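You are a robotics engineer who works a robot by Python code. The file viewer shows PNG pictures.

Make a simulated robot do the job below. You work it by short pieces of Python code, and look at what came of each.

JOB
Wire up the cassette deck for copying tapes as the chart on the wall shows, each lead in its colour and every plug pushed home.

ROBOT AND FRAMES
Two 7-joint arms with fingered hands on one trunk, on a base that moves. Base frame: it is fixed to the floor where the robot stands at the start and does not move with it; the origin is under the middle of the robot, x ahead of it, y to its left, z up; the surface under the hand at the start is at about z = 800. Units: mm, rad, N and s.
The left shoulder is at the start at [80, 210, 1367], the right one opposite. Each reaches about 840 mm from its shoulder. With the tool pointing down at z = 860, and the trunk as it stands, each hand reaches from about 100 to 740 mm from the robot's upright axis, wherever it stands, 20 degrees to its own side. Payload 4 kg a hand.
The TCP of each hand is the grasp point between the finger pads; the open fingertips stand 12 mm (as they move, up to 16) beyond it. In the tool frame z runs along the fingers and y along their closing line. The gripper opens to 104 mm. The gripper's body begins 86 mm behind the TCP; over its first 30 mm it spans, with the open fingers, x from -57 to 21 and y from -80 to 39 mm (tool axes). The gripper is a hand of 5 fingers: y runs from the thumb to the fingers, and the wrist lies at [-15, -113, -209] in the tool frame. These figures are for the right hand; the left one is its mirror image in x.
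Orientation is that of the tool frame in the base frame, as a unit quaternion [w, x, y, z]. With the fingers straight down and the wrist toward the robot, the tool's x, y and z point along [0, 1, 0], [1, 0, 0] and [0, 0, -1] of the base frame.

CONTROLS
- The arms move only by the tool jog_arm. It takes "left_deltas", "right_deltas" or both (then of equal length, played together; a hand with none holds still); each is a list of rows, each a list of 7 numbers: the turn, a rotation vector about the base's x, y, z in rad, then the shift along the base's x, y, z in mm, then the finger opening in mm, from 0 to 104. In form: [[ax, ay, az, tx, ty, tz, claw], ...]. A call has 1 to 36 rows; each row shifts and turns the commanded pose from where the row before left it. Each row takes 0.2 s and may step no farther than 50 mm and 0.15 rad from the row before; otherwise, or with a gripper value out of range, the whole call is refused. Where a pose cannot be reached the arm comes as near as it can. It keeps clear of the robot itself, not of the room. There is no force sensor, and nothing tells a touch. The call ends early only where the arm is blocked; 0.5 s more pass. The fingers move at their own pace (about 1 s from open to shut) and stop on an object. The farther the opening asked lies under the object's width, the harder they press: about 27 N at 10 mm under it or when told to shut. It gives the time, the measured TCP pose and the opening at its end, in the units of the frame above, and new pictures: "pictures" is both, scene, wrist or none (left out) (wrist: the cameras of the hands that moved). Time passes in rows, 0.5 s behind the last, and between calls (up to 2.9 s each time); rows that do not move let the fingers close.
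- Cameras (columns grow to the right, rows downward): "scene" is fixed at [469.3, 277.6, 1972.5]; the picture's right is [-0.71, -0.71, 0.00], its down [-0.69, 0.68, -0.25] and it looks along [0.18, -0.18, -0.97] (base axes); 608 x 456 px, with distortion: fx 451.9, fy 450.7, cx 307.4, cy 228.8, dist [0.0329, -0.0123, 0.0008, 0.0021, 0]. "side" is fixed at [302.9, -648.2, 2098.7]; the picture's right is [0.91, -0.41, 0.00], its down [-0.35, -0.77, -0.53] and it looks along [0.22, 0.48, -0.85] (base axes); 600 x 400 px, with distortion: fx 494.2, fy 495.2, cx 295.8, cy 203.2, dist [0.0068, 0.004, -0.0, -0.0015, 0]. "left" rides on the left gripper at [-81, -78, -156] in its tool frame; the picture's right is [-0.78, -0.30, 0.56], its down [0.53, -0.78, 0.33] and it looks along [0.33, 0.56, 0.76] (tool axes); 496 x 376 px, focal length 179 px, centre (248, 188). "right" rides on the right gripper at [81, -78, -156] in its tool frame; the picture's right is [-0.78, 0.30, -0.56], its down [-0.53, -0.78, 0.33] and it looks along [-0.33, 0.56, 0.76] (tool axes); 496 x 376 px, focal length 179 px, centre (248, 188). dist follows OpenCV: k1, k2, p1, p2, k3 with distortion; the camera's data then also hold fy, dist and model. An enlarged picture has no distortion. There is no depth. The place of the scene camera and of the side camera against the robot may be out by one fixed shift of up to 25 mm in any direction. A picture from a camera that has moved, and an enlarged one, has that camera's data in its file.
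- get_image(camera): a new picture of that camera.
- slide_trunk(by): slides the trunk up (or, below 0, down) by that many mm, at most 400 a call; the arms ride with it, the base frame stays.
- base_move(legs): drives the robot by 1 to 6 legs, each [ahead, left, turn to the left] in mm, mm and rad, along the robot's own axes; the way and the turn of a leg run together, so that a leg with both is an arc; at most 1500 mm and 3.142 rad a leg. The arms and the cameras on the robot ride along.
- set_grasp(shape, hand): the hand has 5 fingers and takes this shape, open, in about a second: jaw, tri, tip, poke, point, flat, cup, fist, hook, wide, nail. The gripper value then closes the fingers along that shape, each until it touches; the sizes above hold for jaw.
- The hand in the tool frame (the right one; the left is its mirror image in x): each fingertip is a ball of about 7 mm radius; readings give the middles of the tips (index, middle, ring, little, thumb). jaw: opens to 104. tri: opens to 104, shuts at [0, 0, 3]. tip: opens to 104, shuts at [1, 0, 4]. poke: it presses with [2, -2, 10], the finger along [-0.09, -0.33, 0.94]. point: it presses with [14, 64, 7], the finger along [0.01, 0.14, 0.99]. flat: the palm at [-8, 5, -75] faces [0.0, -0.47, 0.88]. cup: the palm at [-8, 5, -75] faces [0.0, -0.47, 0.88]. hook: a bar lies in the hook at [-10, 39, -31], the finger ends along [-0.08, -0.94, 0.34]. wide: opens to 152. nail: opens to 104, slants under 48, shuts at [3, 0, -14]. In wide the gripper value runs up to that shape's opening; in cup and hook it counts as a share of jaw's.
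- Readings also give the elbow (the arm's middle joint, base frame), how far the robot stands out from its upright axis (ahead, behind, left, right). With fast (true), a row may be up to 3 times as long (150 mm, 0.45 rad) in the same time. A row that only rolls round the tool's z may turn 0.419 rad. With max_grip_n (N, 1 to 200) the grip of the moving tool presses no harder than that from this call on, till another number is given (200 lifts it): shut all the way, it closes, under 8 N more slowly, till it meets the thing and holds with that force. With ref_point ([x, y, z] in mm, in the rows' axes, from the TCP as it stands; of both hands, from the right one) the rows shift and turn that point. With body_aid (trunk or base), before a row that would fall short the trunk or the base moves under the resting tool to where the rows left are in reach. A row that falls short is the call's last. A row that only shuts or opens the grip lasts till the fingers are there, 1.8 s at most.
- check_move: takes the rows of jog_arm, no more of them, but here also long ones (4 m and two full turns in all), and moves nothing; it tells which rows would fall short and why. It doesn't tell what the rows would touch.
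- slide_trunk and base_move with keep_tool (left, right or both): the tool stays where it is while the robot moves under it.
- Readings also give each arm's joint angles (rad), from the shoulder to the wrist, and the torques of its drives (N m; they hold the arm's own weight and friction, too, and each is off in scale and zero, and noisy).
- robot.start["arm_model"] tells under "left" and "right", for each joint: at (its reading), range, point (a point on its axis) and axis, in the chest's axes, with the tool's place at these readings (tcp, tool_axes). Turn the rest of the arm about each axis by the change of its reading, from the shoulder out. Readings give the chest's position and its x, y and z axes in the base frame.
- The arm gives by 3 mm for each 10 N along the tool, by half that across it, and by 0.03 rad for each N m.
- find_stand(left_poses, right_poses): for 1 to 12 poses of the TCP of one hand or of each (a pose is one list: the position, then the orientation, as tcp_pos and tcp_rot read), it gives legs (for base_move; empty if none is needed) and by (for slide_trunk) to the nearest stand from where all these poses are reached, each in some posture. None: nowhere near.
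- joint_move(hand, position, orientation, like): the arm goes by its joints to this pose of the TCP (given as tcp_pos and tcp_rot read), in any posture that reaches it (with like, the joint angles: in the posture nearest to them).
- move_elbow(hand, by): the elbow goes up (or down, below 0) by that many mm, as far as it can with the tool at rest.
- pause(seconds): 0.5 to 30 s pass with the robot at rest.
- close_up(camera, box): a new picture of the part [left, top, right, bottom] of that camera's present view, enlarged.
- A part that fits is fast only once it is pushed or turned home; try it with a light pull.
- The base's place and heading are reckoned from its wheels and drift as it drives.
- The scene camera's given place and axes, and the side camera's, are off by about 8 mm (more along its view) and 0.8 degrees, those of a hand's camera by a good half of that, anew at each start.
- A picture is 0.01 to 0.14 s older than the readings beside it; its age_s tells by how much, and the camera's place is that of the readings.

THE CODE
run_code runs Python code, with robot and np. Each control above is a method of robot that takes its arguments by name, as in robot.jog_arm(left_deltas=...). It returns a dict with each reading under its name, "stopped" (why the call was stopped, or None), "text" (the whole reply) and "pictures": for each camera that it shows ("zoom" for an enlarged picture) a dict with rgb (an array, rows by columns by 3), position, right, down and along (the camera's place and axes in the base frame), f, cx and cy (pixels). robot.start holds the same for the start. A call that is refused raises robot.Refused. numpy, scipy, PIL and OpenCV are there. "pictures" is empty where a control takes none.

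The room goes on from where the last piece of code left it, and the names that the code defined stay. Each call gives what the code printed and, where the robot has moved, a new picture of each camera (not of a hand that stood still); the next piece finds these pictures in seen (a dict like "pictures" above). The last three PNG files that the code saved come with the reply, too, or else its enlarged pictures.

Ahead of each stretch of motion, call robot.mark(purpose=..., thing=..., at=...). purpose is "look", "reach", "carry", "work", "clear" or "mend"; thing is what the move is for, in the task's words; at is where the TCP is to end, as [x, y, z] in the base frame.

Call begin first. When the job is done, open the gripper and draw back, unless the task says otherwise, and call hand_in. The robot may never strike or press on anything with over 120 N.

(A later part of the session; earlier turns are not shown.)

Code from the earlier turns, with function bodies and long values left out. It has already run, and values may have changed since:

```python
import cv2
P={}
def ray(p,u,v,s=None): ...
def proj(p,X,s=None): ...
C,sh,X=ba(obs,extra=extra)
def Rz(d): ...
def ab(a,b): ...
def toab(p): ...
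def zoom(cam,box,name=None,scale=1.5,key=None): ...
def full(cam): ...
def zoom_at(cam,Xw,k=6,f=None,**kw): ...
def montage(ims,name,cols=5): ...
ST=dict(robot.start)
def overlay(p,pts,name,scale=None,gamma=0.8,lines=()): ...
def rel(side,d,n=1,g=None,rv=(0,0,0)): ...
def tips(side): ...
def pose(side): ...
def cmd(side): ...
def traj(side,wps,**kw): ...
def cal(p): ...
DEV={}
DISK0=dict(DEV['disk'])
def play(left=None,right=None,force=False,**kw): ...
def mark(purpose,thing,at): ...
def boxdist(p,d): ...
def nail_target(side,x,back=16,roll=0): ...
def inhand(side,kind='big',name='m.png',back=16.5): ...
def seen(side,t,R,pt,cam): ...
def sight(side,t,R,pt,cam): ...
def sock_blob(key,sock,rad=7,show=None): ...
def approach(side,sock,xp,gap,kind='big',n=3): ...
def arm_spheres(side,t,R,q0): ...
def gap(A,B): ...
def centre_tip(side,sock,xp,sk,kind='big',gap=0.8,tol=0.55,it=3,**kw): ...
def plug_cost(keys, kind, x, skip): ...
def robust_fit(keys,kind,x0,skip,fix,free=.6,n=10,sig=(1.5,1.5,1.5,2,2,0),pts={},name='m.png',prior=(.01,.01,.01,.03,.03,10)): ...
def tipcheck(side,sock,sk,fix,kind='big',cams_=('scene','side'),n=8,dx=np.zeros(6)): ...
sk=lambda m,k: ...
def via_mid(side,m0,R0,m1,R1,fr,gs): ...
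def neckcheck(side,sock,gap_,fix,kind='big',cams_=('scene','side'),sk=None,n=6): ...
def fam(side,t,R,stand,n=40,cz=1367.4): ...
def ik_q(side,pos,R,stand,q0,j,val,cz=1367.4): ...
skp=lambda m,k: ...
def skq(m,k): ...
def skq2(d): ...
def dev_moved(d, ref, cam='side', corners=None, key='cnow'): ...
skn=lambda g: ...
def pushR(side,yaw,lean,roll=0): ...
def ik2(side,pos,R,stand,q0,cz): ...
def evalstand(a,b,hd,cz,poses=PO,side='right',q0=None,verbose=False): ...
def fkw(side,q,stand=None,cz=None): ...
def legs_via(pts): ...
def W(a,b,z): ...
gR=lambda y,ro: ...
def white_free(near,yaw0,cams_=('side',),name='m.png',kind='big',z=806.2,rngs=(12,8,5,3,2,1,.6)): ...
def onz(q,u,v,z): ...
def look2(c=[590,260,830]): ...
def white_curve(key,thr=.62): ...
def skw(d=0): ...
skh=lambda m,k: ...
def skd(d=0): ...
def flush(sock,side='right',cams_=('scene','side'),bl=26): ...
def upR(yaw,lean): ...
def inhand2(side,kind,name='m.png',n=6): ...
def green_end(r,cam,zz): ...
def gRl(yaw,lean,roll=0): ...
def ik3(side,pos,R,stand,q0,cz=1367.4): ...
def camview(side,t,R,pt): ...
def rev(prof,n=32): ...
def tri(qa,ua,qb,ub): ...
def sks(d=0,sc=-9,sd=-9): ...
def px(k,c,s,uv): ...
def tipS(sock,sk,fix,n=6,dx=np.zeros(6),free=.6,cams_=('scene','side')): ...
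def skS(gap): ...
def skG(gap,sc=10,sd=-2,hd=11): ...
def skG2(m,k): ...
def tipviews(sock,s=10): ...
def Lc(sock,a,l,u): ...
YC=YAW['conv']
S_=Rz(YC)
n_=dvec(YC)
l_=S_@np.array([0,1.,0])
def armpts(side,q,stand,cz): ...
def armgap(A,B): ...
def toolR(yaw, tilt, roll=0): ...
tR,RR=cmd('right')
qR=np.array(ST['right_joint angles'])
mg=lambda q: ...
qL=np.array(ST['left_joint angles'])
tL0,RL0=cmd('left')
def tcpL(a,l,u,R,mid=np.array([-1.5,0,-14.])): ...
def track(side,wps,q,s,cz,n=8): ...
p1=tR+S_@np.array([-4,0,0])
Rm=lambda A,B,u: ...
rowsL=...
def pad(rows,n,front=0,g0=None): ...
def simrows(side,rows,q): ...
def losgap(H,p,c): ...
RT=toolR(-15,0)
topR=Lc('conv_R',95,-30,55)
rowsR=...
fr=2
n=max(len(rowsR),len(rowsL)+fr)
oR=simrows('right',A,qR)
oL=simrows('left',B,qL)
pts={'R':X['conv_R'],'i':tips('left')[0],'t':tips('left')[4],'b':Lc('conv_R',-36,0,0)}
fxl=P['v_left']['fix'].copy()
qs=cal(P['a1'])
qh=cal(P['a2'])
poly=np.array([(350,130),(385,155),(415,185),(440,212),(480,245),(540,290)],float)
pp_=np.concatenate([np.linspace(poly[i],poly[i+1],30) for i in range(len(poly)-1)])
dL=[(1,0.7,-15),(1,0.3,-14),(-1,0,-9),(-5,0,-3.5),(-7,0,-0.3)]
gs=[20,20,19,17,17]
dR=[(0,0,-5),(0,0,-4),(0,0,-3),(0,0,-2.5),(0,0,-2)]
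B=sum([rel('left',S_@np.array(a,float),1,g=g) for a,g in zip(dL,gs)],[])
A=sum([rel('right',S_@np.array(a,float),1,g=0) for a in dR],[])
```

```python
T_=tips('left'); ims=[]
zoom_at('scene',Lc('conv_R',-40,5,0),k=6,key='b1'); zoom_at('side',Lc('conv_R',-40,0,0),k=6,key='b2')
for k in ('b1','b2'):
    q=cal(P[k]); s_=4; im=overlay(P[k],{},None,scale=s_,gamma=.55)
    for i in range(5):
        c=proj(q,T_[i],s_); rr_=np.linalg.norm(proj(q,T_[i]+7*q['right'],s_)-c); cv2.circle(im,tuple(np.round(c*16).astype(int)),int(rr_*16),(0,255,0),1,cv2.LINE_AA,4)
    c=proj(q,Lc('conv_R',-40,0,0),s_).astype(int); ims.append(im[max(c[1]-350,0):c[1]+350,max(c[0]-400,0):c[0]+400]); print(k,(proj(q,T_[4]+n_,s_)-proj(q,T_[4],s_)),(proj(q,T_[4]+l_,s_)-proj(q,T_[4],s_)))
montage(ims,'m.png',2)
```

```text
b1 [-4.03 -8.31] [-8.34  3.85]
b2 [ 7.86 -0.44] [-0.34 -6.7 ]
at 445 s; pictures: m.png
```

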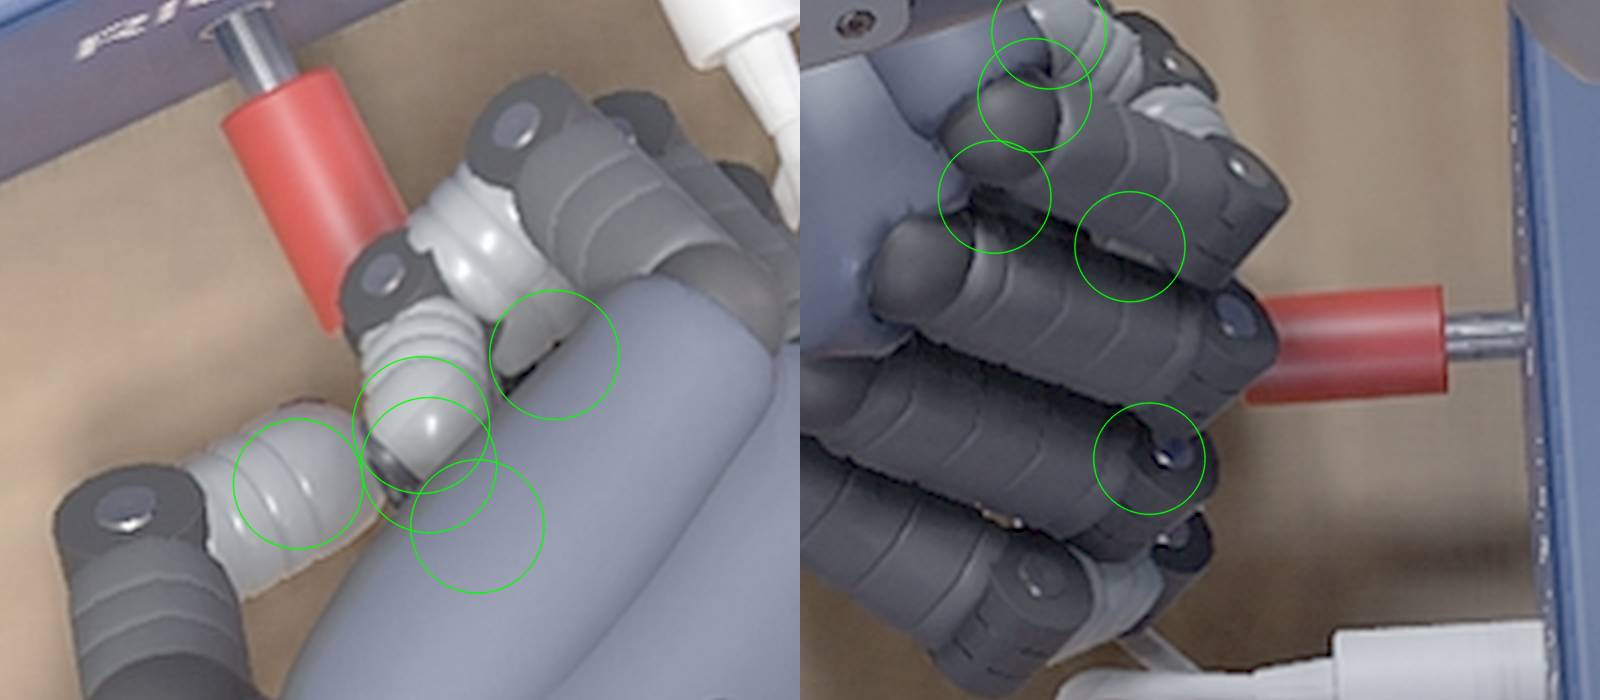

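```python
mark('work','red plug home in converter RIGHT',cmd('left')[0]+22*n_)
B=rel('left',S_@np.array([2.8,0.6,0.3]),1,g=17)+rel('left',[0,0,0],2,g=0); A=rel('right',[0,0,-3.5],2,g=0)+rel('right',[0,0,0],1,g=0)
r=play(left=B,right=A,force=True,max_grip_n=14)
print('right lag',Rz(-YC)@(cmd('right')[0]-pose('right')[0]),'left lag',Rz(-YC)@(cmd('left')[0]-pose('left')[0]),[ (Rz(-YC)@(tips('left')[i]-X['conv_R'])).round(2) for i in (0,4)])
r=play(left=rel('left',S_@np.array([12,0,0]),5,g=0),force=True)
flush('conv_R',side='left',cams_=('side','scene','left')); dev_moved('conv','cref_scene','scene',['conv_tBL','conv_tBR','conv_tFR','conv_tFL'])
print('right lag',Rz(-YC)@(cmd('right')[0]-pose('right')[0]),[ (Rz(-YC)@(tips('left')[i]-X['conv_R'])).round(2) for i in (0,4)])
```

```text
left at [557.82  40.47 833.47] err [-1.67 -1.56  0.36] [0. 2. 0.] w 1.3 q [-0.63  0.45 -0.12  0.7   1.27 -0.68 -2.61]
right at [670.14 -32.36 880.8 ] err [ 1.07 -0.37  4.42] [  0. -10.  -1.] w 0.3 q [-0.59  0.26  0.99  1.42 -0.35 -0.92  0.23]
right lag [-0.78 -0.6  -1.99] left lag [ 1.22  0.99 -0.52] [array([-45.73,  -7.41,  -1.54]), array([-46.24,  10.16,   0.06])]
left at [566.09  38.4  830.84] err [-4.16  0.99 -2.37] [ 2.  4. -1.] w 2.2 q [-0.64  0.5  -0.11  0.62  1.29 -0.68 -2.64]
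lag [3.76 0.01 1.41]
moved {'conv_tBL': (array([ 0.2, -0.1]), 0.96), 'conv_tBR': (array([0., 0.]), 0.95), 'conv_tFR': (array([0.1, 0.2]), 0.97), 'conv_tFL': (array([0.5, 0. ]), 0.79)}
right lag [-0.64 -0.63 -2.03] [array([-39.45,  -4.77,  -4.21]), array([-41.04,  10.54,  -1.19])]
at 448 s; pictures: scene, left, side, m.png
```

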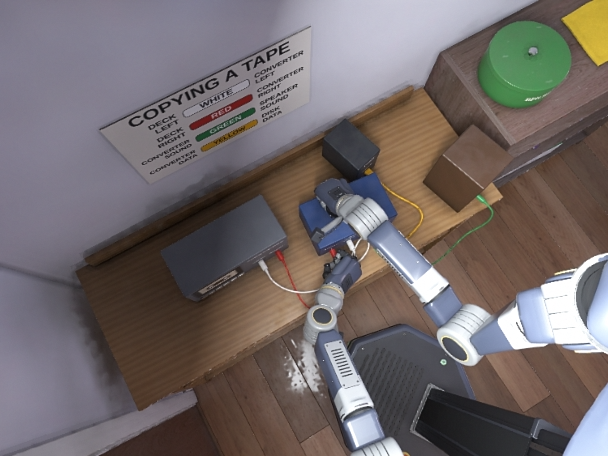

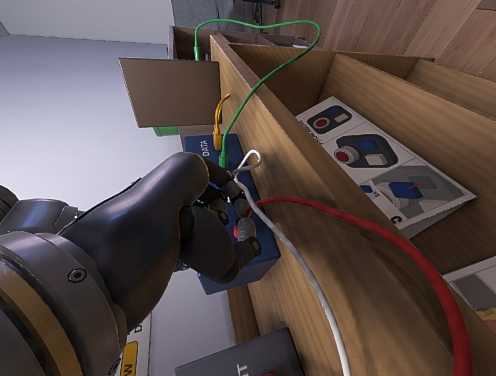

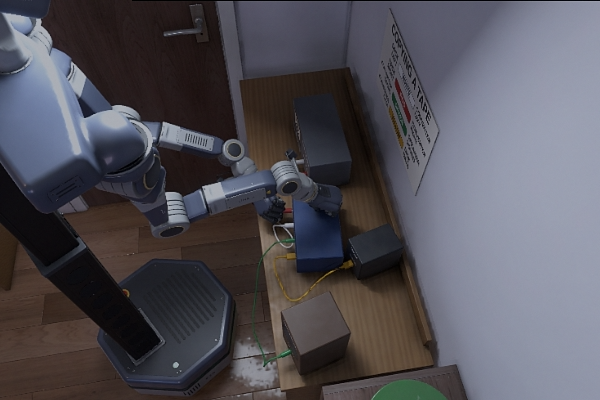

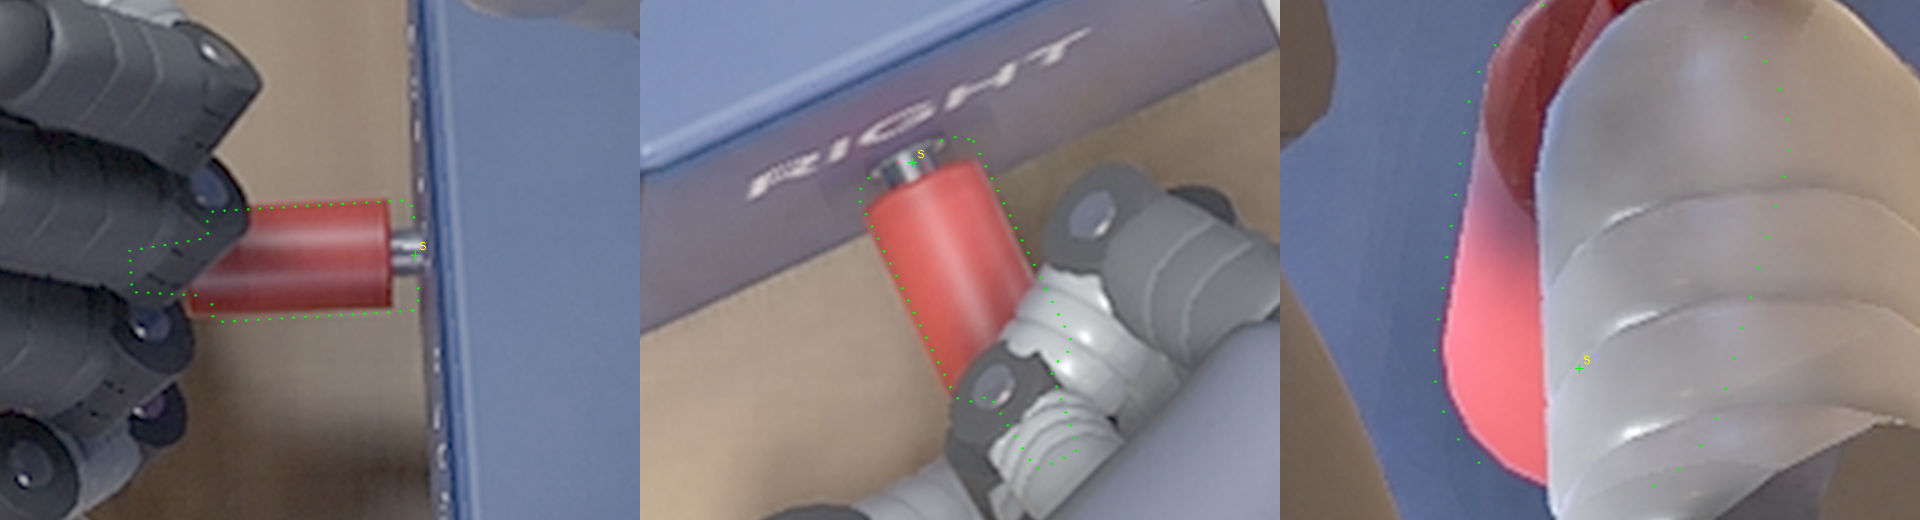

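```python
r=play(left=rel('left',S_@np.array([7.5,-0.4,1.5]),3,g=0),force=True)
flush('conv_R',side='left',cams_=('side','scene')); dev_moved('conv','cref_scene','scene',['conv_tBL','conv_tBR','conv_tFR','conv_tFL'])
print('right lag',Rz(-YC)@(cmd('right')[0]-pose('right')[0]),[ (Rz(-YC)@(tips('left')[i]-X['conv_R'])).round(2) for i in (0,4)])
```

```text
left at [570.65  37.38 830.21] err [-5.26  2.64 -3.8 ] [-1.  7. -2.] w 2.8 q [-0.65  0.53 -0.11  0.58  1.31 -0.68 -2.66]
lag [ 3.36 -0.63  2.65]
moved {'conv_tBL': (array([ 0.2, -0.1]), 0.96), 'conv_tBR': (array([0., 0.]), 0.95), 'conv_tFR': (array([0.1, 0.2]), 0.97), 'conv_tFL': (array([0.5, 0. ]), 0.78)}
right lag [-0.62 -0.64 -2.01] [array([-33.28,  -4.28,  -5.  ]), array([-34.85,  11.05,  -2.06])]
at 449 s; pictures: scene, left, side, m.png
```

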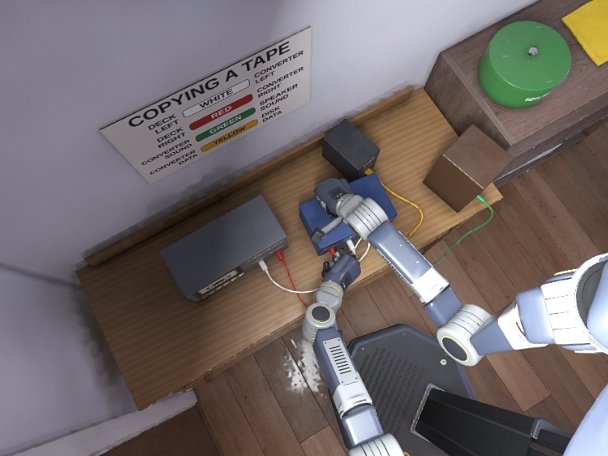

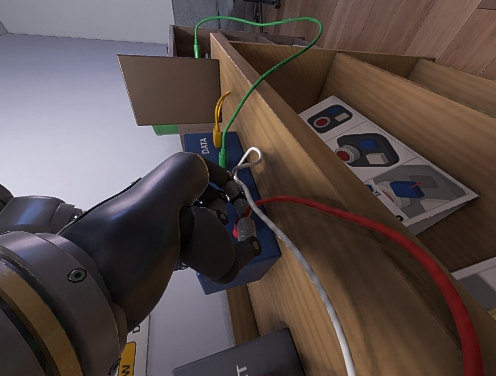

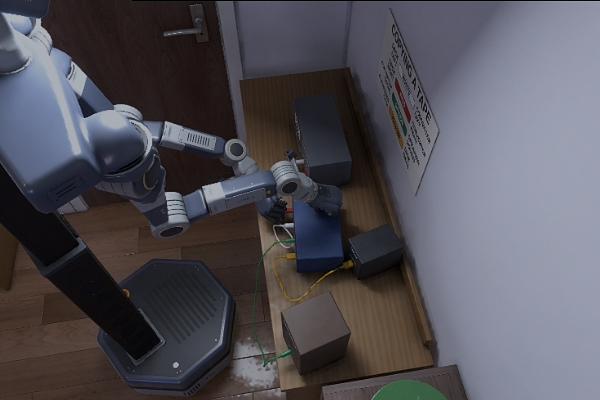

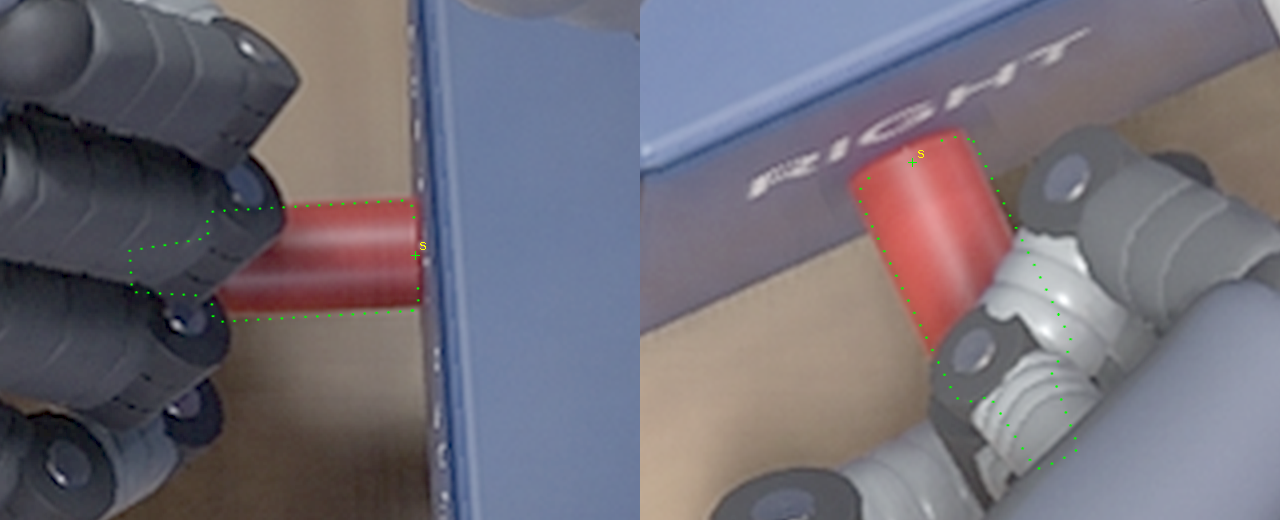

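```python
rows=rel('left',S_@np.array([2,0,0]),1,g=0)+rel('left',[0,0,0],1,g=0)+rel('left',S_@np.array([-12.5,0.4,-1.5]),3,g=0)
r=play(left=rows,force=True)
flush('conv_R',side='left',cams_=('side','scene')); dev_moved('conv','cref_scene','scene',['conv_tBL','conv_tBR','conv_tFR','conv_tFL'])
print('right lag',Rz(-YC)@(cmd('right')[0]-pose('right')[0]),[ (Rz(-YC)@(tips('left')[i]-X['conv_R'])).round(2) for i in (0,4)])
```

```text
left at [569.15  38.51 832.56] err [ 4.54 -0.98  1.19] [-1. -3.  2.] w 0.2 q [-0.64  0.5  -0.11  0.63  1.29 -0.67 -2.64]
lag [-3.44 -1.69 -1.09]
moved {'conv_tBL': (array([ 0.2, -0.1]), 0.96), 'conv_tBR': (array([0., 0.]), 0.95), 'conv_tFR': (array([0.1, 0.2]), 0.97), 'conv_tFL': (array([0.5, 0. ]), 0.78)}
right lag [-0.77 -0.66 -1.93] [array([-36.36,  -3.94,  -3.7 ]), array([-36.26,  12.51,   0.08])]
at 450 s; pictures: scene, side, m.png
```

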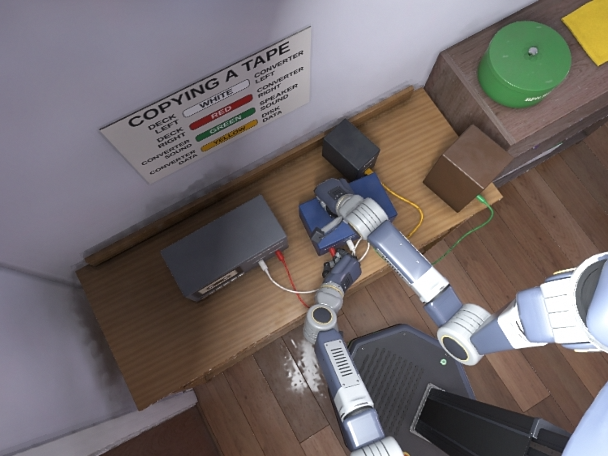

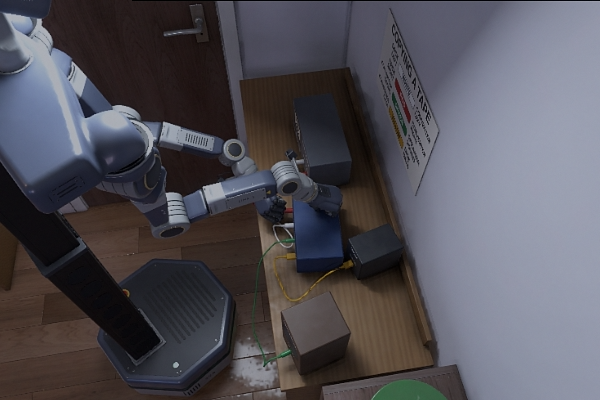

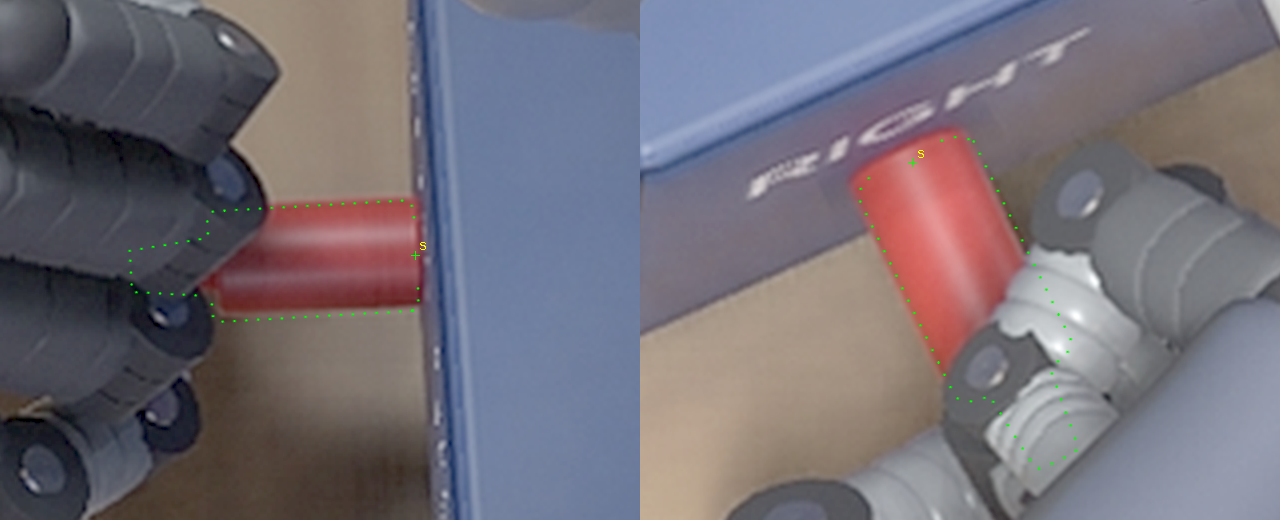

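```python
tl,Rl=cmd('left'); tr,Rr_=cmd('right'); qL=np.array(ST['left_joint angles']); qR=np.array(ST['right_joint angles'])
pl=tl+S_@np.array([3.5,1,0.5])
B=rel('left',pl-tl,1,g=22)+rel('left',[0,0,0],1,g=22)
endL=np.r_[ab(330,330),965.]; endR=np.r_[ab(385,20),1010.]
B+=traj('left',[(pl+S_@np.array([-2,0,38.]),Rl,22),(pl+S_@np.array([-50,25,78.]),Rm(Rl,RL0,.08),45),(endL,Rm(Rl,RL0,.4),80)],start=(pl,Rl),v=34,w=.13)
A=rel('right',[0,0,0],1,g=0)+traj('right',[(tr+np.array([0,0,45.]),Rr_,10),(tr+S_@np.array([-70,-35,105.]),Rm(Rr_,toolR(10,0),.3),45),(endR,toolR(10,0),80)],v=36,w=.13)
n=max(len(A),len(B)); A=pad(A,n); B=pad(B,n)
oR=simrows('right',A,qR); oL=simrows('left',B,qL)
for i in range(n):
    print(i,'gap %.0f'%armgap(oR[i][2],oL[i][2]),'e %.1f %.1f'%(oR[i][1],oL[i][1]),'R conv %.0f spk %.0f'%tuple(min(boxdist(h,d)-r_ for h,r_ in oR[i][2]) for d in('conv','spk')),'L conv %.0f deck %.0f'%tuple(min(boxdist(h,d)-r_ for h,r_ in oL[i][2]) for d in('conv','deck')),'Llow %.0f'%min(h[2]-r_ for h,r_ in oL[i][2]),toab(oL[i][3]).round(),B[i][6],oR[i][0].round(2))
print(robot.check_move(left_deltas=B,right_deltas=A)['text'][:300])
```

```text
0 gap 61 e 0.0 0.0 R conv -7 spk 223 L conv 16 deck 113 Llow 832 [542. 180.] 22.0 [-0.26  0.19  0.56  1.4  -0.31 -0.94  0.36]
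1 gap 69 e 0.0 0.0 R conv 6 spk 229 L conv 16 deck 113 Llow 832 [542. 180.] 22.0 [-0.07  0.18  0.31  1.44 -0.29 -0.99  0.39]
2 gap 76 e 0.0 0.0 R conv 34 spk 237 L conv 20 deck 113 Llow 845 [541. 180.] 6.963560566709399 [-0.11  0.19  0.36  1.51 -0.28 -1.08  0.35]
3 gap 72 e 0.0 0.0 R conv 61 spk 234 L conv 27 deck 115 Llow 871 [540. 181.] 22.520360582054096 [-0.05  0.17  0.29  1.63 -0.23 -1.17  0.29]
4 gap 73 e 0.0 0.0 R conv 85 spk 219 L conv 48 deck 126 Llow 894 [520. 193.] 34.28155932238234 [ 0.42  0.08 -0.2   1.8  -0.15 -1.25  0.26]
5 gap 92 e 0.0 0.0 R conv 98 spk 206 L conv 80 deck 147 Llow 911 [492. 212.] 45.49740326785239 [-0.67 -0.03  0.91  1.95 -0.1  -1.29  0.2 ]
6 gap 96 e 0.0 0.0 R conv 106 spk 199 L conv 107 deck 165 Llow 924 [468. 229.] 51.1075815982829 [-0.61 -0.18  0.82  2.06 -0.01 -1.3   0.23]
7 gap 108 e 0.0 0.0 R conv 113 spk 194 L conv 135 deck 184 Llow 937 [442. 247.] 56.7177599287134 [-0.48 -0.31  0.69  2.16  0.07 -1.28  0.22]
8 gap 130 e 0.0 0.0 R conv 126 spk 191 L conv 163 deck 204 Llow 948 [417. 265.] 62.327938259143906 [-0.19 -0.41  0.47  2.26  0.13 -1.24  0.1 ]
9 gap 151 e 0.0 0.0 R conv 143 spk 188 L conv 193 deck 227 Llow 957 [390. 285.] 67.9381165895744 [-0.04 -0.56  0.4   2.34  0.23 -1.17 -0.02]
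10 gap 180 e 0.0 0.0 R conv 163 spk 183 L conv 224 deck 251 Llow 964 [363. 305.] 73.5482949200049 [ 0.08 -0.73  0.38  2.41  0.36 -1.08 -0.17]
11 gap 209 e 0.0 0.0 R conv 181 spk 179 L conv 249 deck 270 Llow 966 [340. 322.] 78.03643758434933 [ 0.18 -0.88  0.4   2.44  0.51 -0.99 -0.35]
12 gap 218 e 0.0 0.0 R conv 189 spk 177 L conv 260 deck 279 Llow 967 [330. 330.] 80.0 [ 0.22 -0.95  0.42  2.45  0.59 -0.94 -0.44]
every row is in reach
left fingertips at the last pose, as now bent (base frame): [[406.0, 222.0, 977.0], [395.0, 232.0, 1024.0], [404.0, 243.0, 1035.0], [411.0, 249.0, 1044.0], [398.0, 236.0, 979.0]]
right fingertips at the last pose, as now bent (base frame): [[390.0, -75.0, 1023.0], [387.0, -89.0
at 450 s; pictures: scene, side
```

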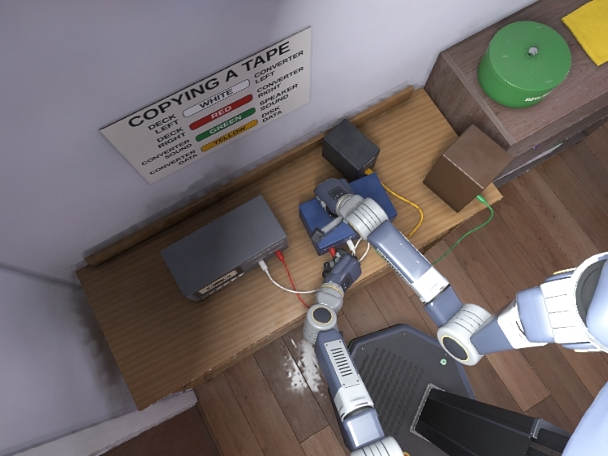

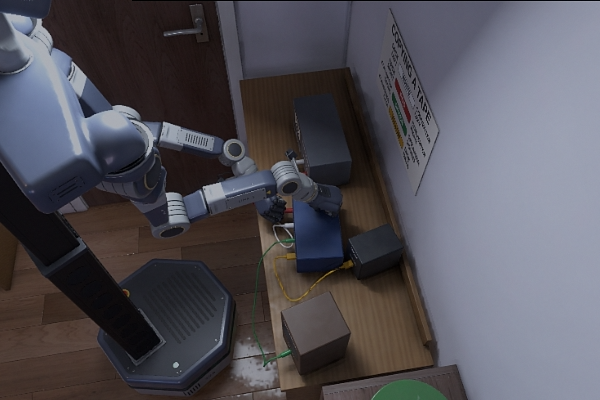

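```python
for r_ in B: pass
B=[r_[:6]+[max(22.,r_[6])] for r_ in B]
endR=np.r_[ab(425,20),1010.]
A=rel('right',[0,0,0],1,g=0)+traj('right',[(tr+np.array([0,0,45.]),Rr_,10),(tr+S_@np.array([-70,-35,105.]),Rm(Rr_,toolR(5,0),.35),45),(endR,toolR(5,0),80)],v=34,w=.13)
n=max(len(A),len(B)); A=pad(A,n); B=pad(B,n)
mark('clear','both hands away from the converter',endR)
r=play(left=B,right=A)
print(list(k for k in X if k.split('_')[0] in DEV and '_t' not in k and '_b' not in k))
dev_moved('conv','cref_scene','scene',['conv_tBL','conv_tBR','conv_tFR','conv_tFL'])
ims=[]
for cam in('scene','side'):
    for p in (Lc('conv_R',-15,-75,0),(X['deck_L']+X['deck_R'])/2):
        zoom_at(cam,p,k=6,key='z'); ims.append(overlay(P['z'],{},None,scale=1.6,gamma=.6))
montage(ims,'m.png',2)
```

```text
left at [404.59 236.25 965.45] err [ 2.48 -0.59  0.45] [ 3.  1. -2.] w 80.5 q [-0.43 -0.33 -0.07  2.04  0.34 -0.93 -0.98]
right at [ 415.84  -86.58 1006.66] err [-0.63  0.47 -3.34] [ 2.  5. -4.] w 81.6 q [-0.4  -1.    0.62  2.41  0.35 -0.89  0.28]
['deck_L', 'deck_R', 'conv_R', 'conv_L', 'conv_D', 'conv_S', 'disk_D', 'spk_S']
moved {'conv_tBL': (array([ 0.2, -0.1]), 0.98), 'conv_tBR': (array([0., 0.]), 0.99), 'conv_tFR': (array([0., 0.]), 1.0), 'conv_tFL': (array([0.5, 0. ]), 0.81)}
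at 454 s; pictures: scene, right, left, side, m.png
```

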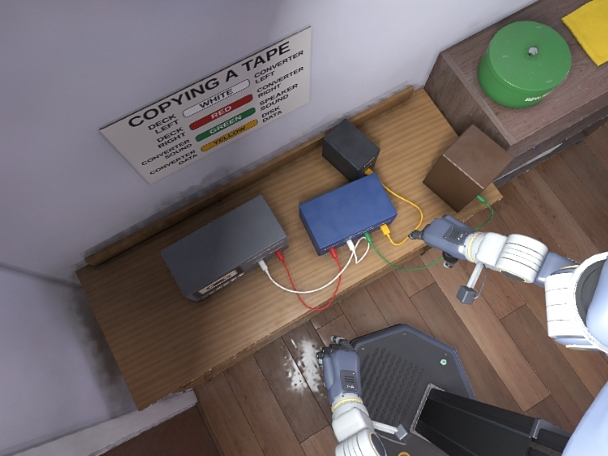

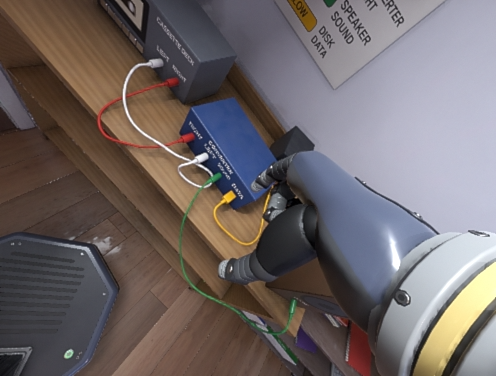

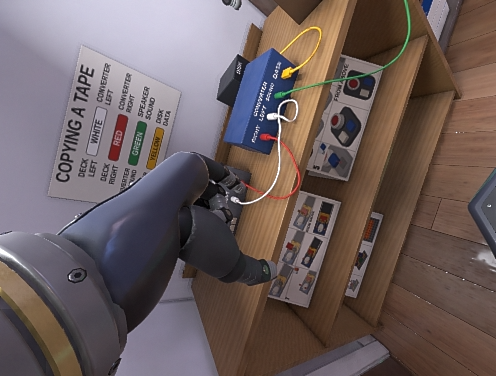

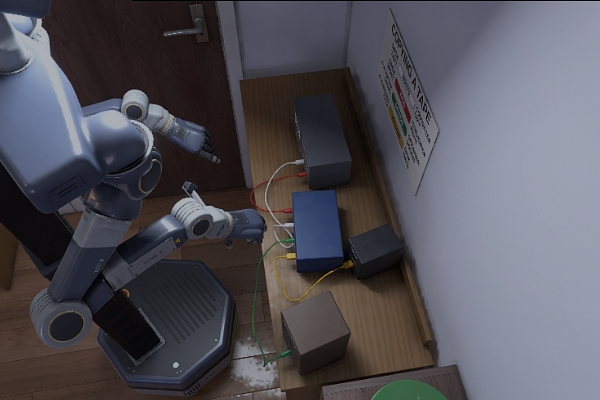

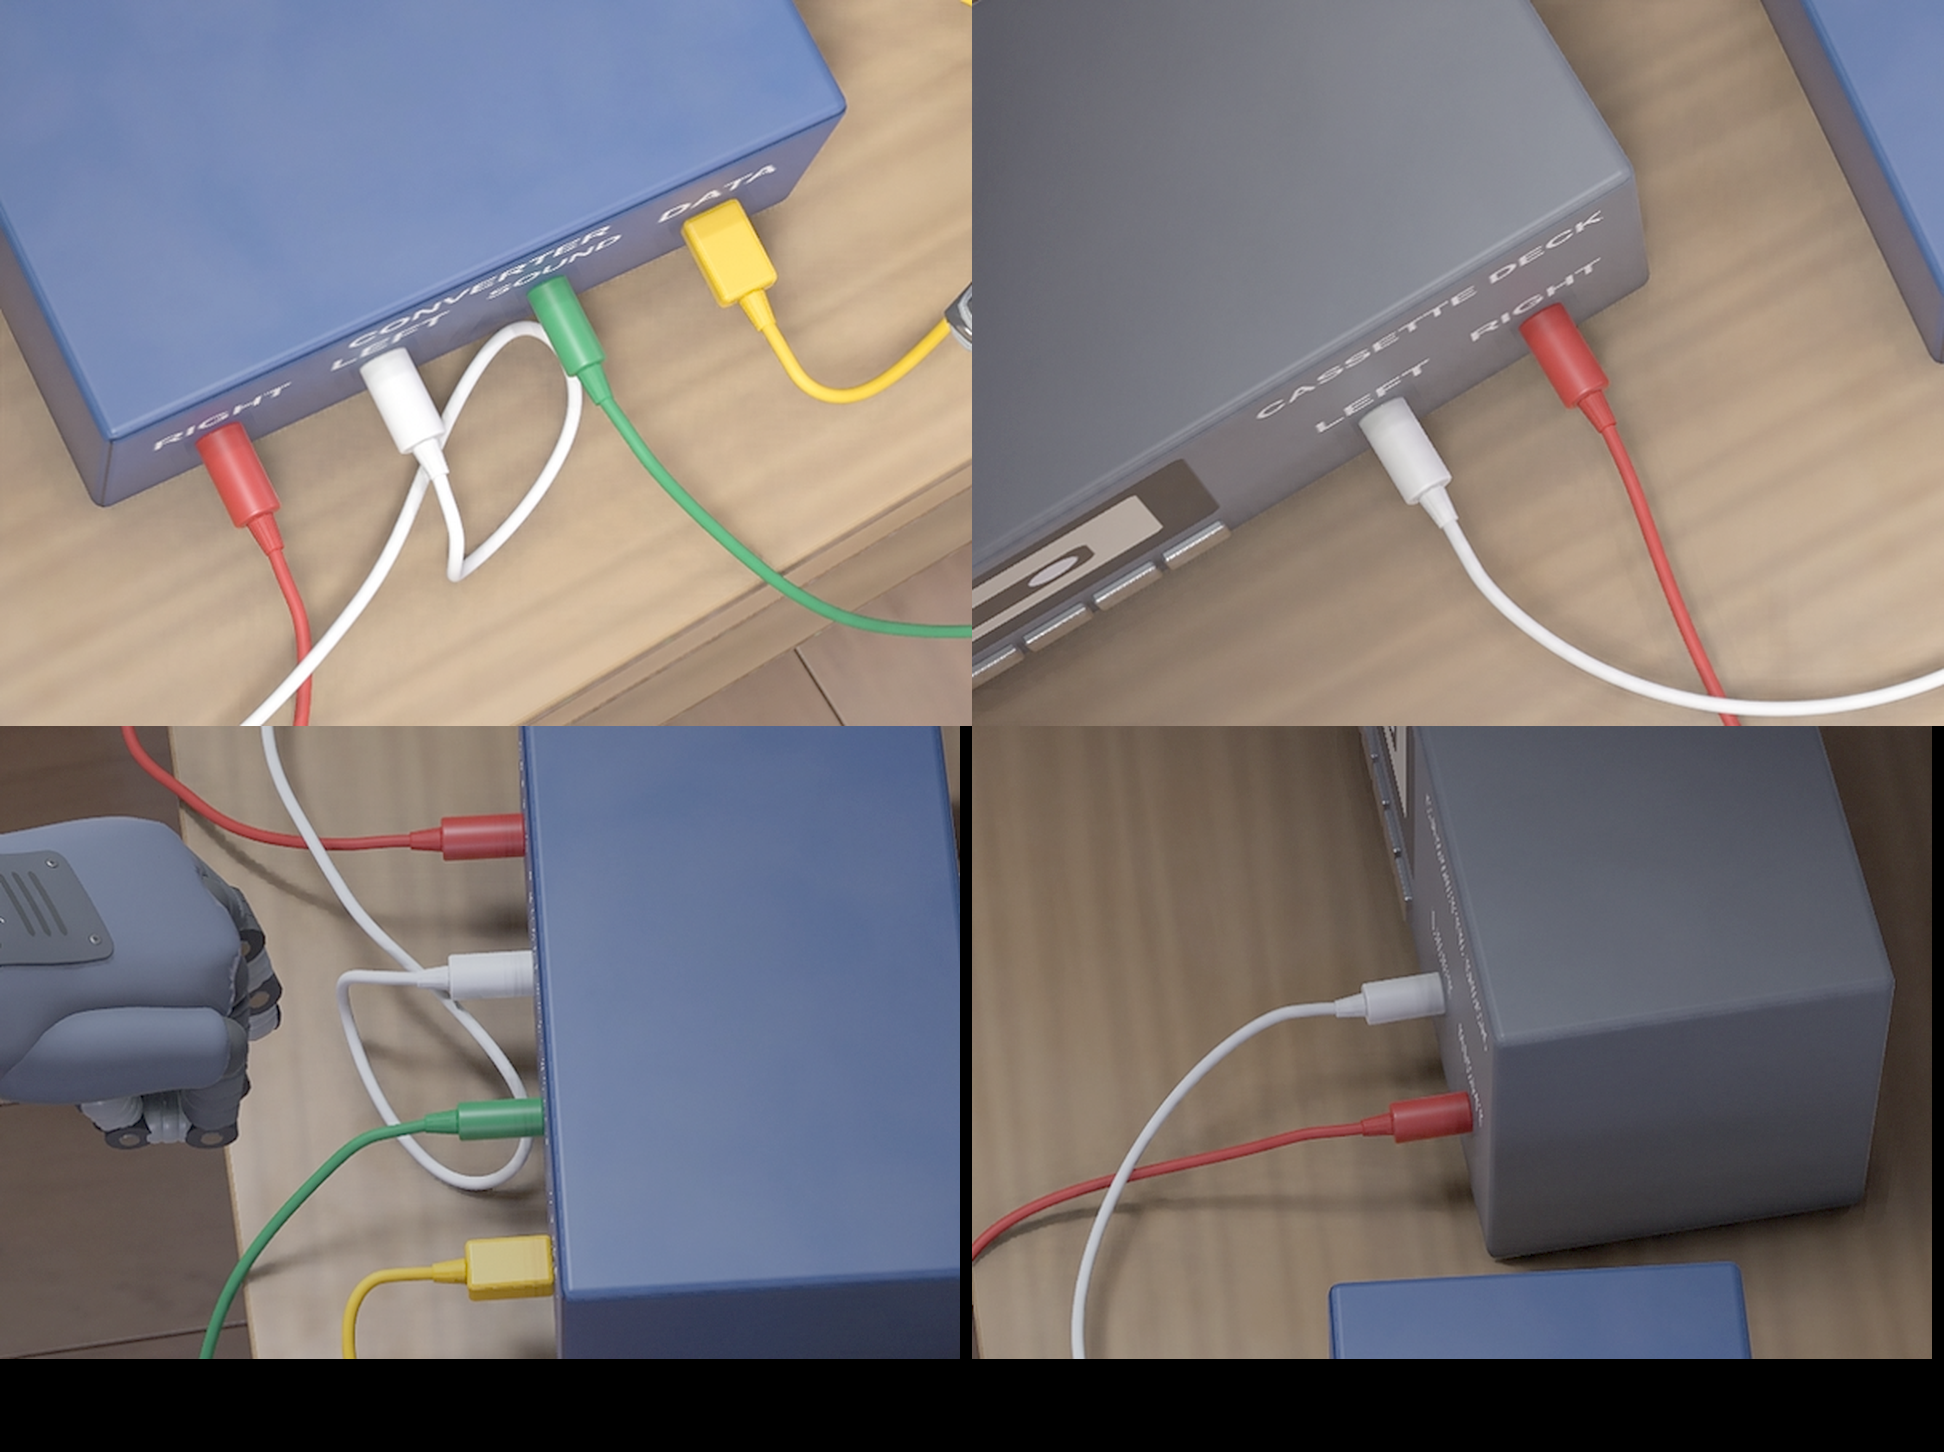

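```python
ims=[]
for cam in('scene','side'):
    for p in (X['disk_D'],X['spk_S']):
        zoom_at(cam,p,k=6,key='z'); ims.append(overlay(P['z'],{},None,scale=1.3,gamma=.6))
zoom('scene',[90,15,330,195],key='z'); ims.append(overlay(P['z'],{},None,scale=1.3,gamma=.8))
zoom_at('left',Lc('conv_R',0,-75,0),k=5,key='z'); ims.append(np.rot90(overlay(P['z'],{},None,scale=1.3,gamma=.7),-1).copy())
montage(ims,'m.png',2)
f1=full('scene')['rgb']; f0=robot.start['pictures']['scene']['rgb']; g1=full('side')['rgb']; g0_=robot.start['pictures']['side']['rgb'] if 'side' in robot.start['pictures'] else g1
up2=lambda a:cv2.resize(a,None,fx=1.6,fy=1.6,interpolation=cv2.INTER_CUBIC)
montage([up2(f0),up2(f1),up2(g0_),up2(g1)],'m2.png',2)
print(DISK0,DEV['disk']['c'],DEV['disk']['yaw'])
```

```text
{'c': array([ 755.55, -168.76,  909.41]), 'yaw': np.float64(-19.103199195563494), 'D': np.float64(125.48768534026506), 'W': np.float64(81.82918814227561)} [ 740.21 -192.4   909.41] -0.9244386400544957
at 454 s; pictures: m.png, m2.png
```

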